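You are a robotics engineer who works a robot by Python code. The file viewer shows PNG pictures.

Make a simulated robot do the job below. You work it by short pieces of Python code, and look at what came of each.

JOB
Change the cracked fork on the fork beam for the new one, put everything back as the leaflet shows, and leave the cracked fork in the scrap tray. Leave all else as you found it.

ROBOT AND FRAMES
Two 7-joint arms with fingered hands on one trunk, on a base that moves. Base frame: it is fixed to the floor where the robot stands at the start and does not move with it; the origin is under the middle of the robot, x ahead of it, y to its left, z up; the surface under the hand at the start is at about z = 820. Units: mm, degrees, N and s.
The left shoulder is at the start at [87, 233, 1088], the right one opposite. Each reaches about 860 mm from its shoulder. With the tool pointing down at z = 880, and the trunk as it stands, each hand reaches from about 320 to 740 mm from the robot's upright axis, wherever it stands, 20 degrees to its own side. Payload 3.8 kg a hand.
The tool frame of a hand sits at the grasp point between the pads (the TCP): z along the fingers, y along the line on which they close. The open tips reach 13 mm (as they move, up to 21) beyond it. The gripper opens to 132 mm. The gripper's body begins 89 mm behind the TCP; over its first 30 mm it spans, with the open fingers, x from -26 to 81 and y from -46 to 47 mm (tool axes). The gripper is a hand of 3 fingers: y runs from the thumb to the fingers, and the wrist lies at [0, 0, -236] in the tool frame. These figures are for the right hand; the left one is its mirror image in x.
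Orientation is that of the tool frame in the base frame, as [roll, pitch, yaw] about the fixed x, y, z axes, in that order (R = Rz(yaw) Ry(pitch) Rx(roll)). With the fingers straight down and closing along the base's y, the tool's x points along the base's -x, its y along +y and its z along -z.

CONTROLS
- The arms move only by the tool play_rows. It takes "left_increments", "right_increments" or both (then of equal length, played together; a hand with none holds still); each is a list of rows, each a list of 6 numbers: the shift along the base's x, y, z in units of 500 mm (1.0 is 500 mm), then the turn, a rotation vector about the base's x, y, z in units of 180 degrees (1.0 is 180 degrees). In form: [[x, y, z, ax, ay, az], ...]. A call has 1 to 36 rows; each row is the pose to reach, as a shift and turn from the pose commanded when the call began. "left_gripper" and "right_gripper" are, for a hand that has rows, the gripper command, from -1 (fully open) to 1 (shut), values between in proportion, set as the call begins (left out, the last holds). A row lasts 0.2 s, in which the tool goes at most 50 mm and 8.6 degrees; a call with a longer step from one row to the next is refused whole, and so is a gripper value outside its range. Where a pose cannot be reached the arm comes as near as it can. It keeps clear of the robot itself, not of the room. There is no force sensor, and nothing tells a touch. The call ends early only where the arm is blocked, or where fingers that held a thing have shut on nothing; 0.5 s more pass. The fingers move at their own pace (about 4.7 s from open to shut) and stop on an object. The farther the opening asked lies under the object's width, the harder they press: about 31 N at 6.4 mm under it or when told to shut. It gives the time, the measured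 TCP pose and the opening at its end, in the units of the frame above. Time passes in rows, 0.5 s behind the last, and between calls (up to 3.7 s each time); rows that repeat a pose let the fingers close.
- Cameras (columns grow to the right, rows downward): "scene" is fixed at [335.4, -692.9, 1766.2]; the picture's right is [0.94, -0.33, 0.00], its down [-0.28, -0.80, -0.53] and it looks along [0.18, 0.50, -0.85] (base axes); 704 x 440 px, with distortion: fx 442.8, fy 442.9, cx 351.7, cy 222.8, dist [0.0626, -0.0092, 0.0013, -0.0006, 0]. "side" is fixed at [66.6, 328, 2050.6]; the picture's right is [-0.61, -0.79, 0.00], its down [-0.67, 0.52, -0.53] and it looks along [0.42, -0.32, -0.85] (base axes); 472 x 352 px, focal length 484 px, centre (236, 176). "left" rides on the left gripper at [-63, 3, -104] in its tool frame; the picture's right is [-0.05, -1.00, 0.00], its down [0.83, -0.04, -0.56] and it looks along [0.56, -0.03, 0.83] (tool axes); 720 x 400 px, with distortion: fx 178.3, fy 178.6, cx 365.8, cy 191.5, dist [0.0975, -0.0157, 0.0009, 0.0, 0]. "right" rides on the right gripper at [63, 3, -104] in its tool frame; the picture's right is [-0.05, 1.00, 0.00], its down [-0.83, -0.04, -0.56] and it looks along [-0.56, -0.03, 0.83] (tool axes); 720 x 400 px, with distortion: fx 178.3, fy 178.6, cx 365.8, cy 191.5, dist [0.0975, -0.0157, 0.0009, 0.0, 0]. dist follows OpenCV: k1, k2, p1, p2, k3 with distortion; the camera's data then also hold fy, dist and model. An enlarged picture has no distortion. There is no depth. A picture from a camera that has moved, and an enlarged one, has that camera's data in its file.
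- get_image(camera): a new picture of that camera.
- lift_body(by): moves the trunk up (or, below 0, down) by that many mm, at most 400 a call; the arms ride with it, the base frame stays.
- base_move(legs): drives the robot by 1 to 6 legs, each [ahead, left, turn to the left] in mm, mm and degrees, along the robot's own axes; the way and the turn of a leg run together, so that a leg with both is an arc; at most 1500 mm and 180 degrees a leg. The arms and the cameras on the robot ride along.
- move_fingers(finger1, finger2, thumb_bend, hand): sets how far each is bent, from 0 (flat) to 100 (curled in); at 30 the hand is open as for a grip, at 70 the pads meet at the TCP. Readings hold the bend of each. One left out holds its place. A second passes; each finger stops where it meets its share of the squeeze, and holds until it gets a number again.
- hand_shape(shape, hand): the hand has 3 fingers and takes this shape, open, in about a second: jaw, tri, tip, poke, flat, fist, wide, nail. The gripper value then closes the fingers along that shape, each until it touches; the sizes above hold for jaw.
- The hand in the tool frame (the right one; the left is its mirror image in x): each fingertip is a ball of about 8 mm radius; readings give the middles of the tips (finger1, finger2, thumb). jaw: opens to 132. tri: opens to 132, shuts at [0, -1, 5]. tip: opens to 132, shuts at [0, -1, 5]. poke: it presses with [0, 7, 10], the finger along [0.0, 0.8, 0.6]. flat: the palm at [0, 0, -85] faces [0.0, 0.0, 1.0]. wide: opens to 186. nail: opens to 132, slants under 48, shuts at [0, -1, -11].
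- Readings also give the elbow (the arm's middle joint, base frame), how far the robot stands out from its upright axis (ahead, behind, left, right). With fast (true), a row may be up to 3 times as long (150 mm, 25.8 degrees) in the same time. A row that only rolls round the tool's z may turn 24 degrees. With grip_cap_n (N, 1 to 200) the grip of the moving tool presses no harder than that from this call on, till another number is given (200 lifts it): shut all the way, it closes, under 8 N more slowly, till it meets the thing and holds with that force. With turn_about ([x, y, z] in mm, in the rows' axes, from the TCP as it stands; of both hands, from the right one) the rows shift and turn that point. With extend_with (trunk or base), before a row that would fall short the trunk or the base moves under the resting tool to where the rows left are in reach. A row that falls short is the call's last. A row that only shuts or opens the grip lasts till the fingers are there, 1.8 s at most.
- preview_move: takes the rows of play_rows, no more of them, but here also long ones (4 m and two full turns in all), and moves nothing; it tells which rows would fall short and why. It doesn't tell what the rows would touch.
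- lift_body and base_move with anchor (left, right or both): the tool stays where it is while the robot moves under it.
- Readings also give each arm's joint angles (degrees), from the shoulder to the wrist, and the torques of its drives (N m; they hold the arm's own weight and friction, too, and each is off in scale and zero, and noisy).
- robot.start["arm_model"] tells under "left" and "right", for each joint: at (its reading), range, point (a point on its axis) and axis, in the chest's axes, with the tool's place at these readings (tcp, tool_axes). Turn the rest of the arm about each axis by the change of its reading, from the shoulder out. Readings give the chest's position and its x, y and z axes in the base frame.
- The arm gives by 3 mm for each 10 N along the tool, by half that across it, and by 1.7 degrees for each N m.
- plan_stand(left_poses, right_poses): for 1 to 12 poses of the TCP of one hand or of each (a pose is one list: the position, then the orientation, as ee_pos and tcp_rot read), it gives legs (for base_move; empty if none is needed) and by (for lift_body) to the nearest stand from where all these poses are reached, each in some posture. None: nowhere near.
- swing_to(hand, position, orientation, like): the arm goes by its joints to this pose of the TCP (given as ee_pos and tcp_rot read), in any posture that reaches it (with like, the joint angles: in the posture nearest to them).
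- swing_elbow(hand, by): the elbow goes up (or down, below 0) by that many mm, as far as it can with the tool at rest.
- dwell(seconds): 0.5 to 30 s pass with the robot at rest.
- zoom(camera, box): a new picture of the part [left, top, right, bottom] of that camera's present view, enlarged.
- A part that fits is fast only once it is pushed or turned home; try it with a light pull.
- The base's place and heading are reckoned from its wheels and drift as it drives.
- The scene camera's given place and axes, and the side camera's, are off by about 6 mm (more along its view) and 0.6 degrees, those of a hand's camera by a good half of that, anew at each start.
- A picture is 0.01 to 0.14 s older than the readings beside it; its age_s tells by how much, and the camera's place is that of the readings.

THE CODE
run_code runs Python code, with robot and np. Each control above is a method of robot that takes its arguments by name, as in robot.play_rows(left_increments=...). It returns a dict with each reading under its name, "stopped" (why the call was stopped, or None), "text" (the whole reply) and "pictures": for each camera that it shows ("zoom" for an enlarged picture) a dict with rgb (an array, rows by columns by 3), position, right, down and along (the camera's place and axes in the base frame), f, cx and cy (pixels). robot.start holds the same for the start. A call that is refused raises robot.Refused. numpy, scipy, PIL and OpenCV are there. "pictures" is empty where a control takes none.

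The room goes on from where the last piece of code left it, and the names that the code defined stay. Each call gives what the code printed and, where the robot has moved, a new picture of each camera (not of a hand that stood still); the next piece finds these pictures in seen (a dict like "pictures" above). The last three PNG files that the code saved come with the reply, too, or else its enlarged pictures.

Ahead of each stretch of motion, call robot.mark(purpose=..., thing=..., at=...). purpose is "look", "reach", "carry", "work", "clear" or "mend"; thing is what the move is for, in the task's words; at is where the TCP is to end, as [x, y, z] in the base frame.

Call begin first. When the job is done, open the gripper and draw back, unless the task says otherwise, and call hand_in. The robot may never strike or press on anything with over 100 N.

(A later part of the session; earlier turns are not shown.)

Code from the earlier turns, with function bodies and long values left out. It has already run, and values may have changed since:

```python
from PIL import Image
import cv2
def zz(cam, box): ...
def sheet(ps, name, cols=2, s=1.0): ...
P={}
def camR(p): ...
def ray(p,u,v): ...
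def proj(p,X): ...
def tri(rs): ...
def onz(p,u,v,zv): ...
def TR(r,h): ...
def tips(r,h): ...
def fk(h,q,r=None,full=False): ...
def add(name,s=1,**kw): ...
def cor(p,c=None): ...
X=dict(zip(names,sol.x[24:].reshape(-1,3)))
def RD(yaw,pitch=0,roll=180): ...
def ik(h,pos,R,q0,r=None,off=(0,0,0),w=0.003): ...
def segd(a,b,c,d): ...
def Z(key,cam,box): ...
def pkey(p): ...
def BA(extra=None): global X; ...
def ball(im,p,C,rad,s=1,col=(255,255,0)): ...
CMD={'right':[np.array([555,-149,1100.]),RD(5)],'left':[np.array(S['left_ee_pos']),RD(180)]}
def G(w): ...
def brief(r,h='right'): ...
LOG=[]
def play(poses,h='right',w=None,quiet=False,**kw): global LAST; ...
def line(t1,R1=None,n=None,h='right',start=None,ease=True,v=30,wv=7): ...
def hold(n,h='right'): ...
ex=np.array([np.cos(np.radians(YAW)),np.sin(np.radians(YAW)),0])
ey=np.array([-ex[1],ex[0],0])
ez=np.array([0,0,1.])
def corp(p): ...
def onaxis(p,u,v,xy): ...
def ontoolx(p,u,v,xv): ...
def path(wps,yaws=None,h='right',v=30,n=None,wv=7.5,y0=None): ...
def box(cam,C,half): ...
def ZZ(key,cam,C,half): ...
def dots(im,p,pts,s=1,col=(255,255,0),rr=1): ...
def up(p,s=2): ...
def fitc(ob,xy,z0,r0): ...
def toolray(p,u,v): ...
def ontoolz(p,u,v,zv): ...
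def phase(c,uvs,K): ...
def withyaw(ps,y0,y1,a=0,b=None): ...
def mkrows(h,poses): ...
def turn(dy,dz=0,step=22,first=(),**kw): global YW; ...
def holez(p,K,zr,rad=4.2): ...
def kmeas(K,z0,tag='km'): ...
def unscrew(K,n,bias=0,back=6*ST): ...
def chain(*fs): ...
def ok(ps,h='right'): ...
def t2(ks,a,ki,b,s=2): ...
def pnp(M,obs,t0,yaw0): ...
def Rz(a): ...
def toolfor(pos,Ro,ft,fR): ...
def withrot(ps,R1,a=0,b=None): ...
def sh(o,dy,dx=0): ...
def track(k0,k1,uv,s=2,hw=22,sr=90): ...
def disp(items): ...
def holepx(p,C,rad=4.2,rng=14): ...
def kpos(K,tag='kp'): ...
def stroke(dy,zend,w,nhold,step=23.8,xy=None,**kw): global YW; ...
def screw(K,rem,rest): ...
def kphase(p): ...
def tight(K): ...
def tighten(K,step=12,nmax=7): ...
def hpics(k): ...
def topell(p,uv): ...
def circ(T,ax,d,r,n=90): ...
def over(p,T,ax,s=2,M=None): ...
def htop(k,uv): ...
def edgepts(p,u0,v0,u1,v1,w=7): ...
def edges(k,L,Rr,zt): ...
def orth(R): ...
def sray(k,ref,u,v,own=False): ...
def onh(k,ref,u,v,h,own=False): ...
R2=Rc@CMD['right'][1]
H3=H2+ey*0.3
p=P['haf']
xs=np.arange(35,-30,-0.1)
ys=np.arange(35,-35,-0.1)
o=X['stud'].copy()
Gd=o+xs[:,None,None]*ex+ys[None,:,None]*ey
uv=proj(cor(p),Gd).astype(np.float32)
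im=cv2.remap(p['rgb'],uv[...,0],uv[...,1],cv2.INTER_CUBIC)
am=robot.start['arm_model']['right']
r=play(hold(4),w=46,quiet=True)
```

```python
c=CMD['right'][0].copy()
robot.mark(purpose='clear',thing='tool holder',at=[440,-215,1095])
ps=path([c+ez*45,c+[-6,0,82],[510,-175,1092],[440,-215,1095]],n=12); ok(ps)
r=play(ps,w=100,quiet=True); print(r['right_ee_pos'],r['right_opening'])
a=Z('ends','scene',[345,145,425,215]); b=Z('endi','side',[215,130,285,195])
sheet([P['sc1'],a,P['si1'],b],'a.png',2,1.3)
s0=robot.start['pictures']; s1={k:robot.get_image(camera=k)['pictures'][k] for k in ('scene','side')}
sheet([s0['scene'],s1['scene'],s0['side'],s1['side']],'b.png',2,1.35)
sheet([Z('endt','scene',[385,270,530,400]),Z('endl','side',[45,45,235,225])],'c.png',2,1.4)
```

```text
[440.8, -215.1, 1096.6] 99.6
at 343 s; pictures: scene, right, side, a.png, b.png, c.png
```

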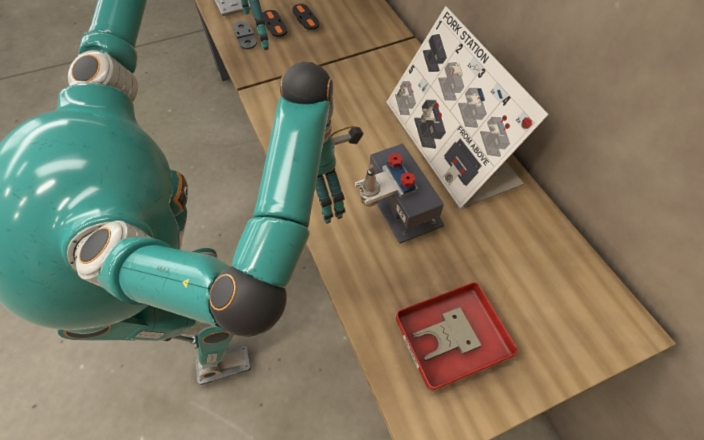

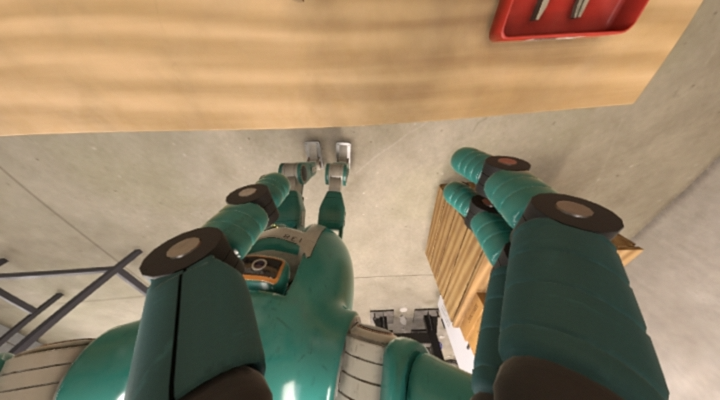

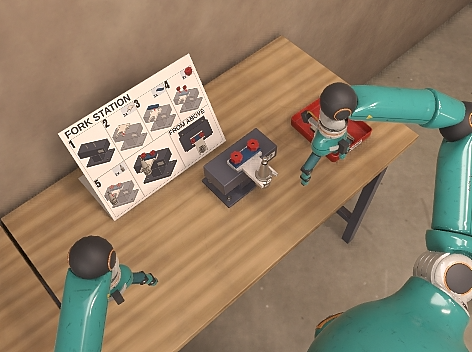

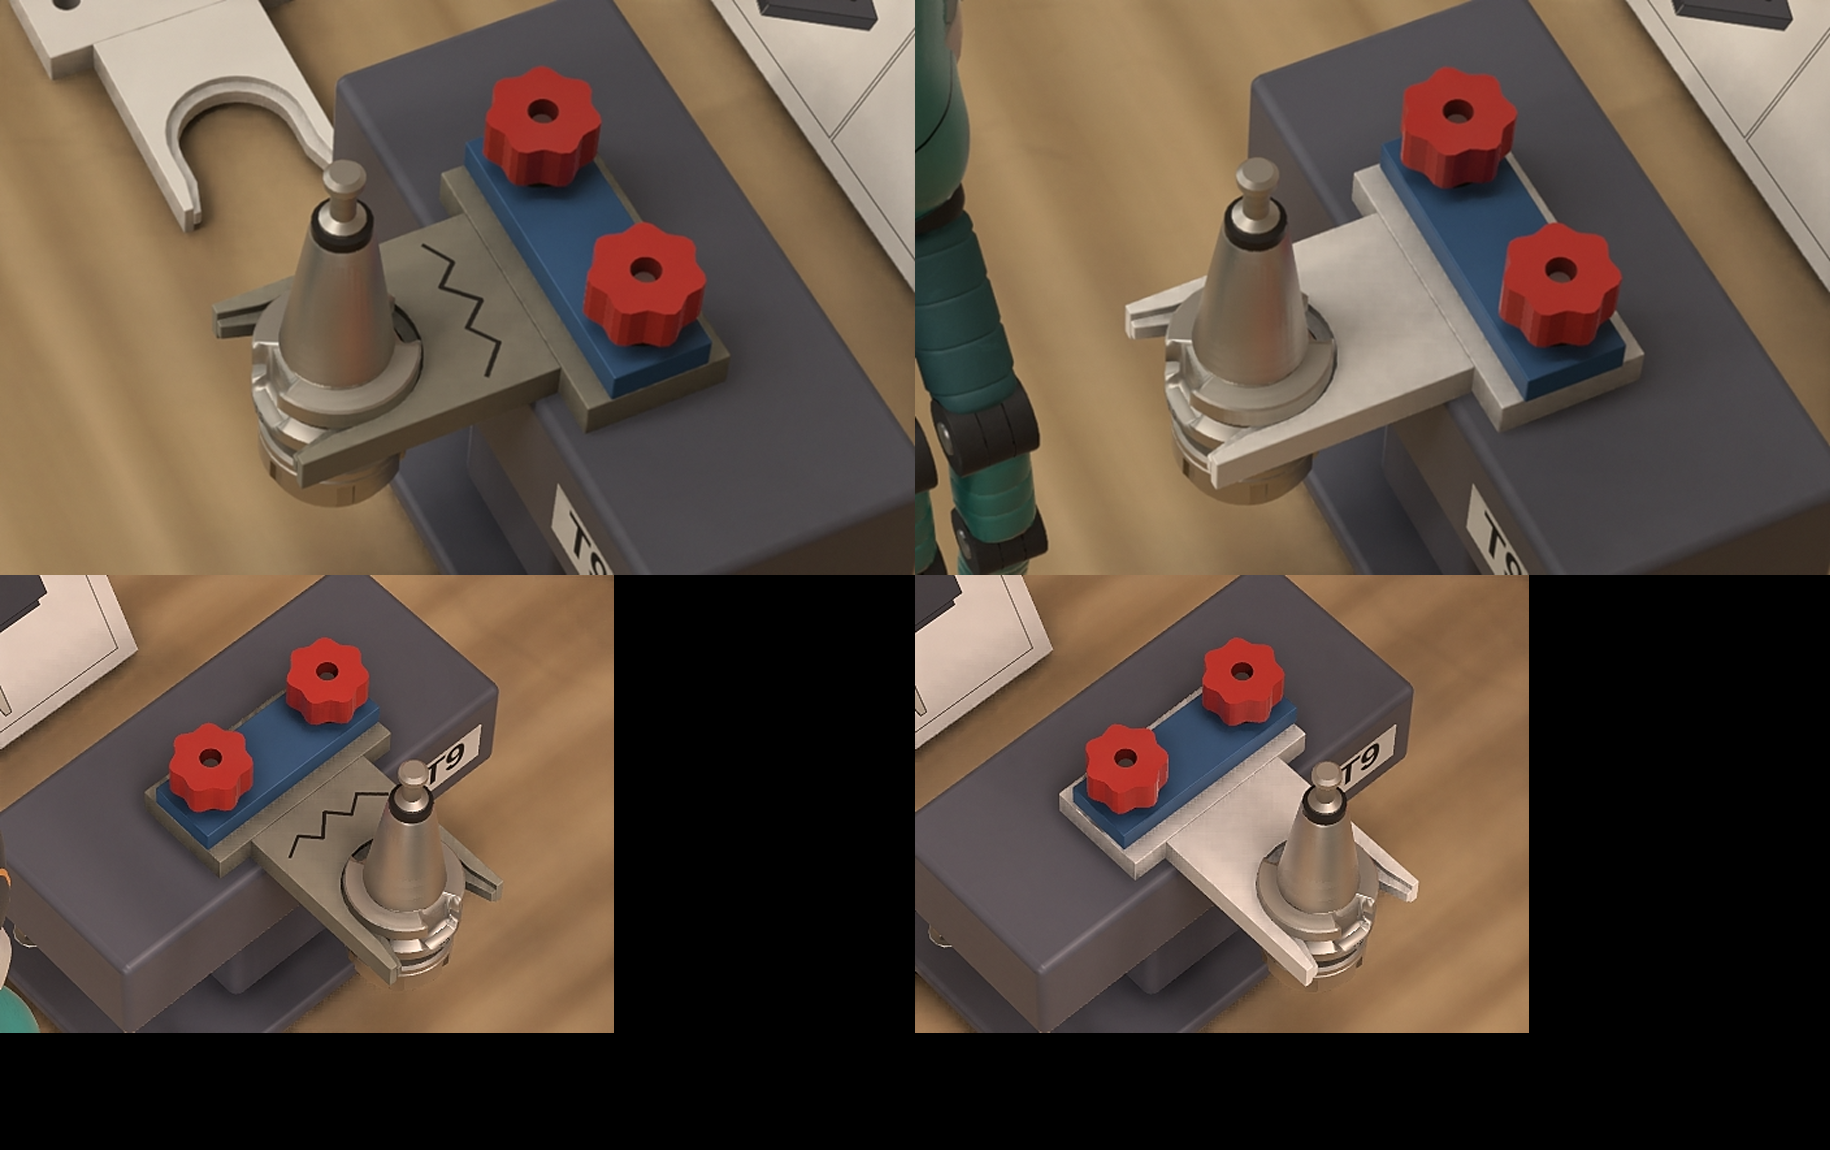

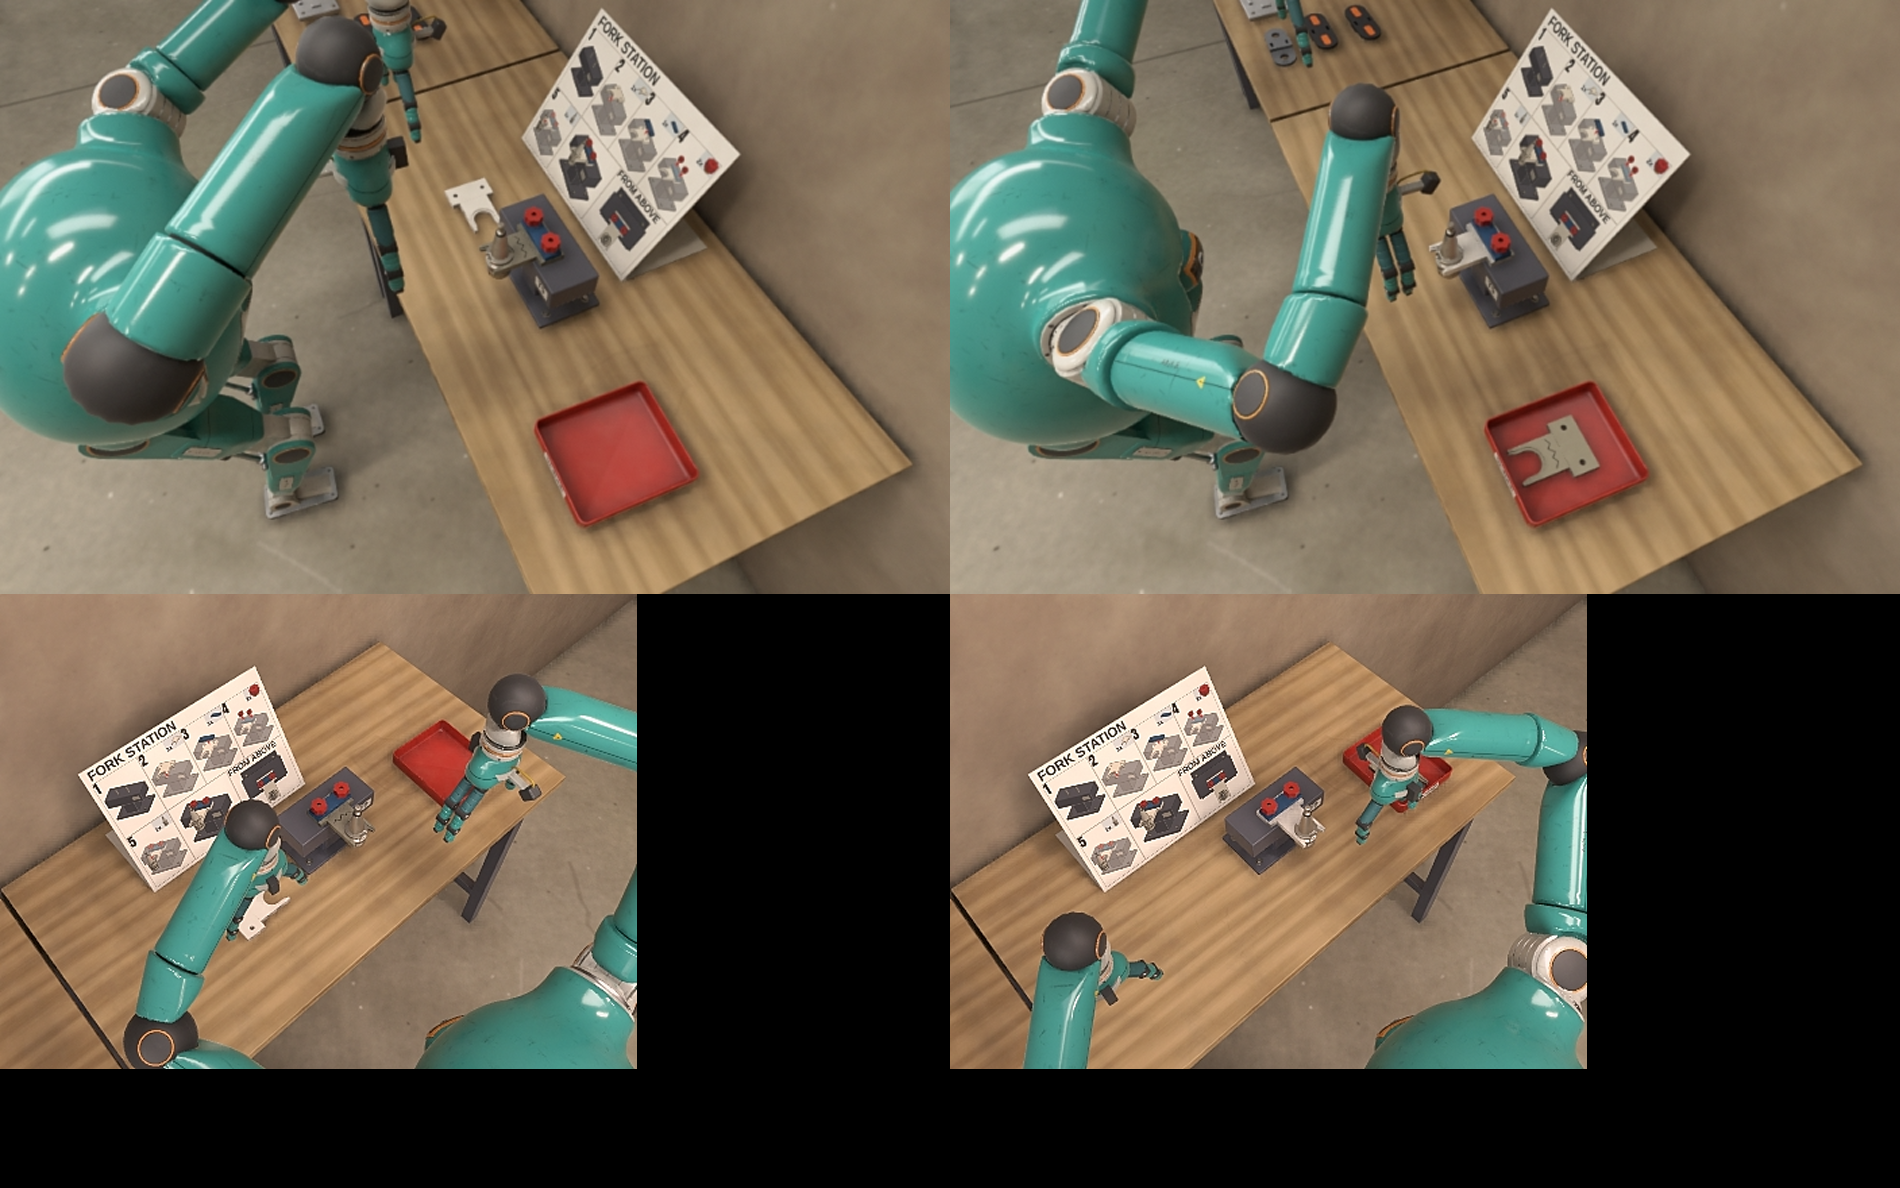

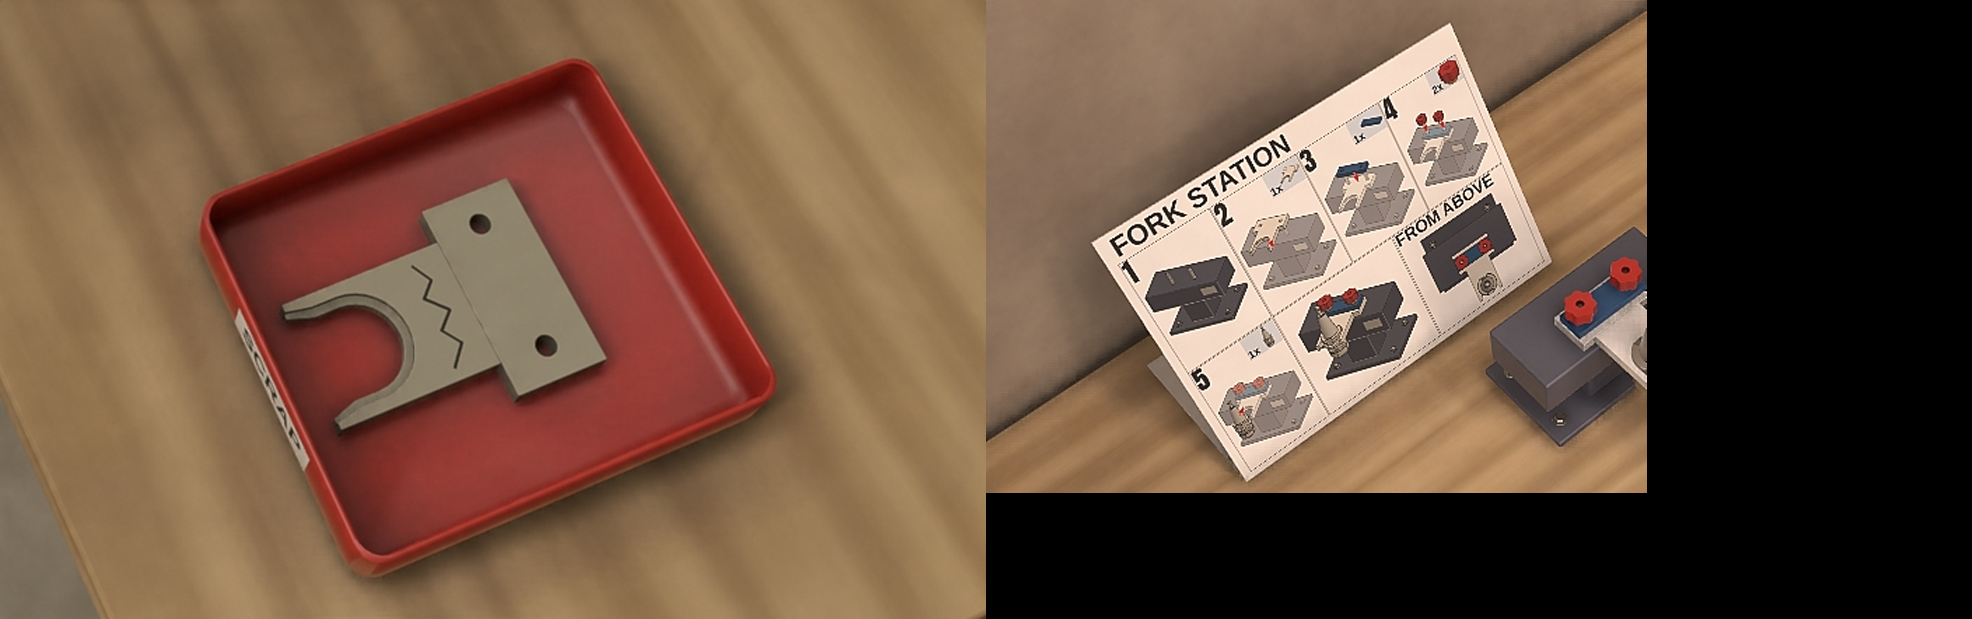

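Request:
hand_in()

```text
Handed in.
```

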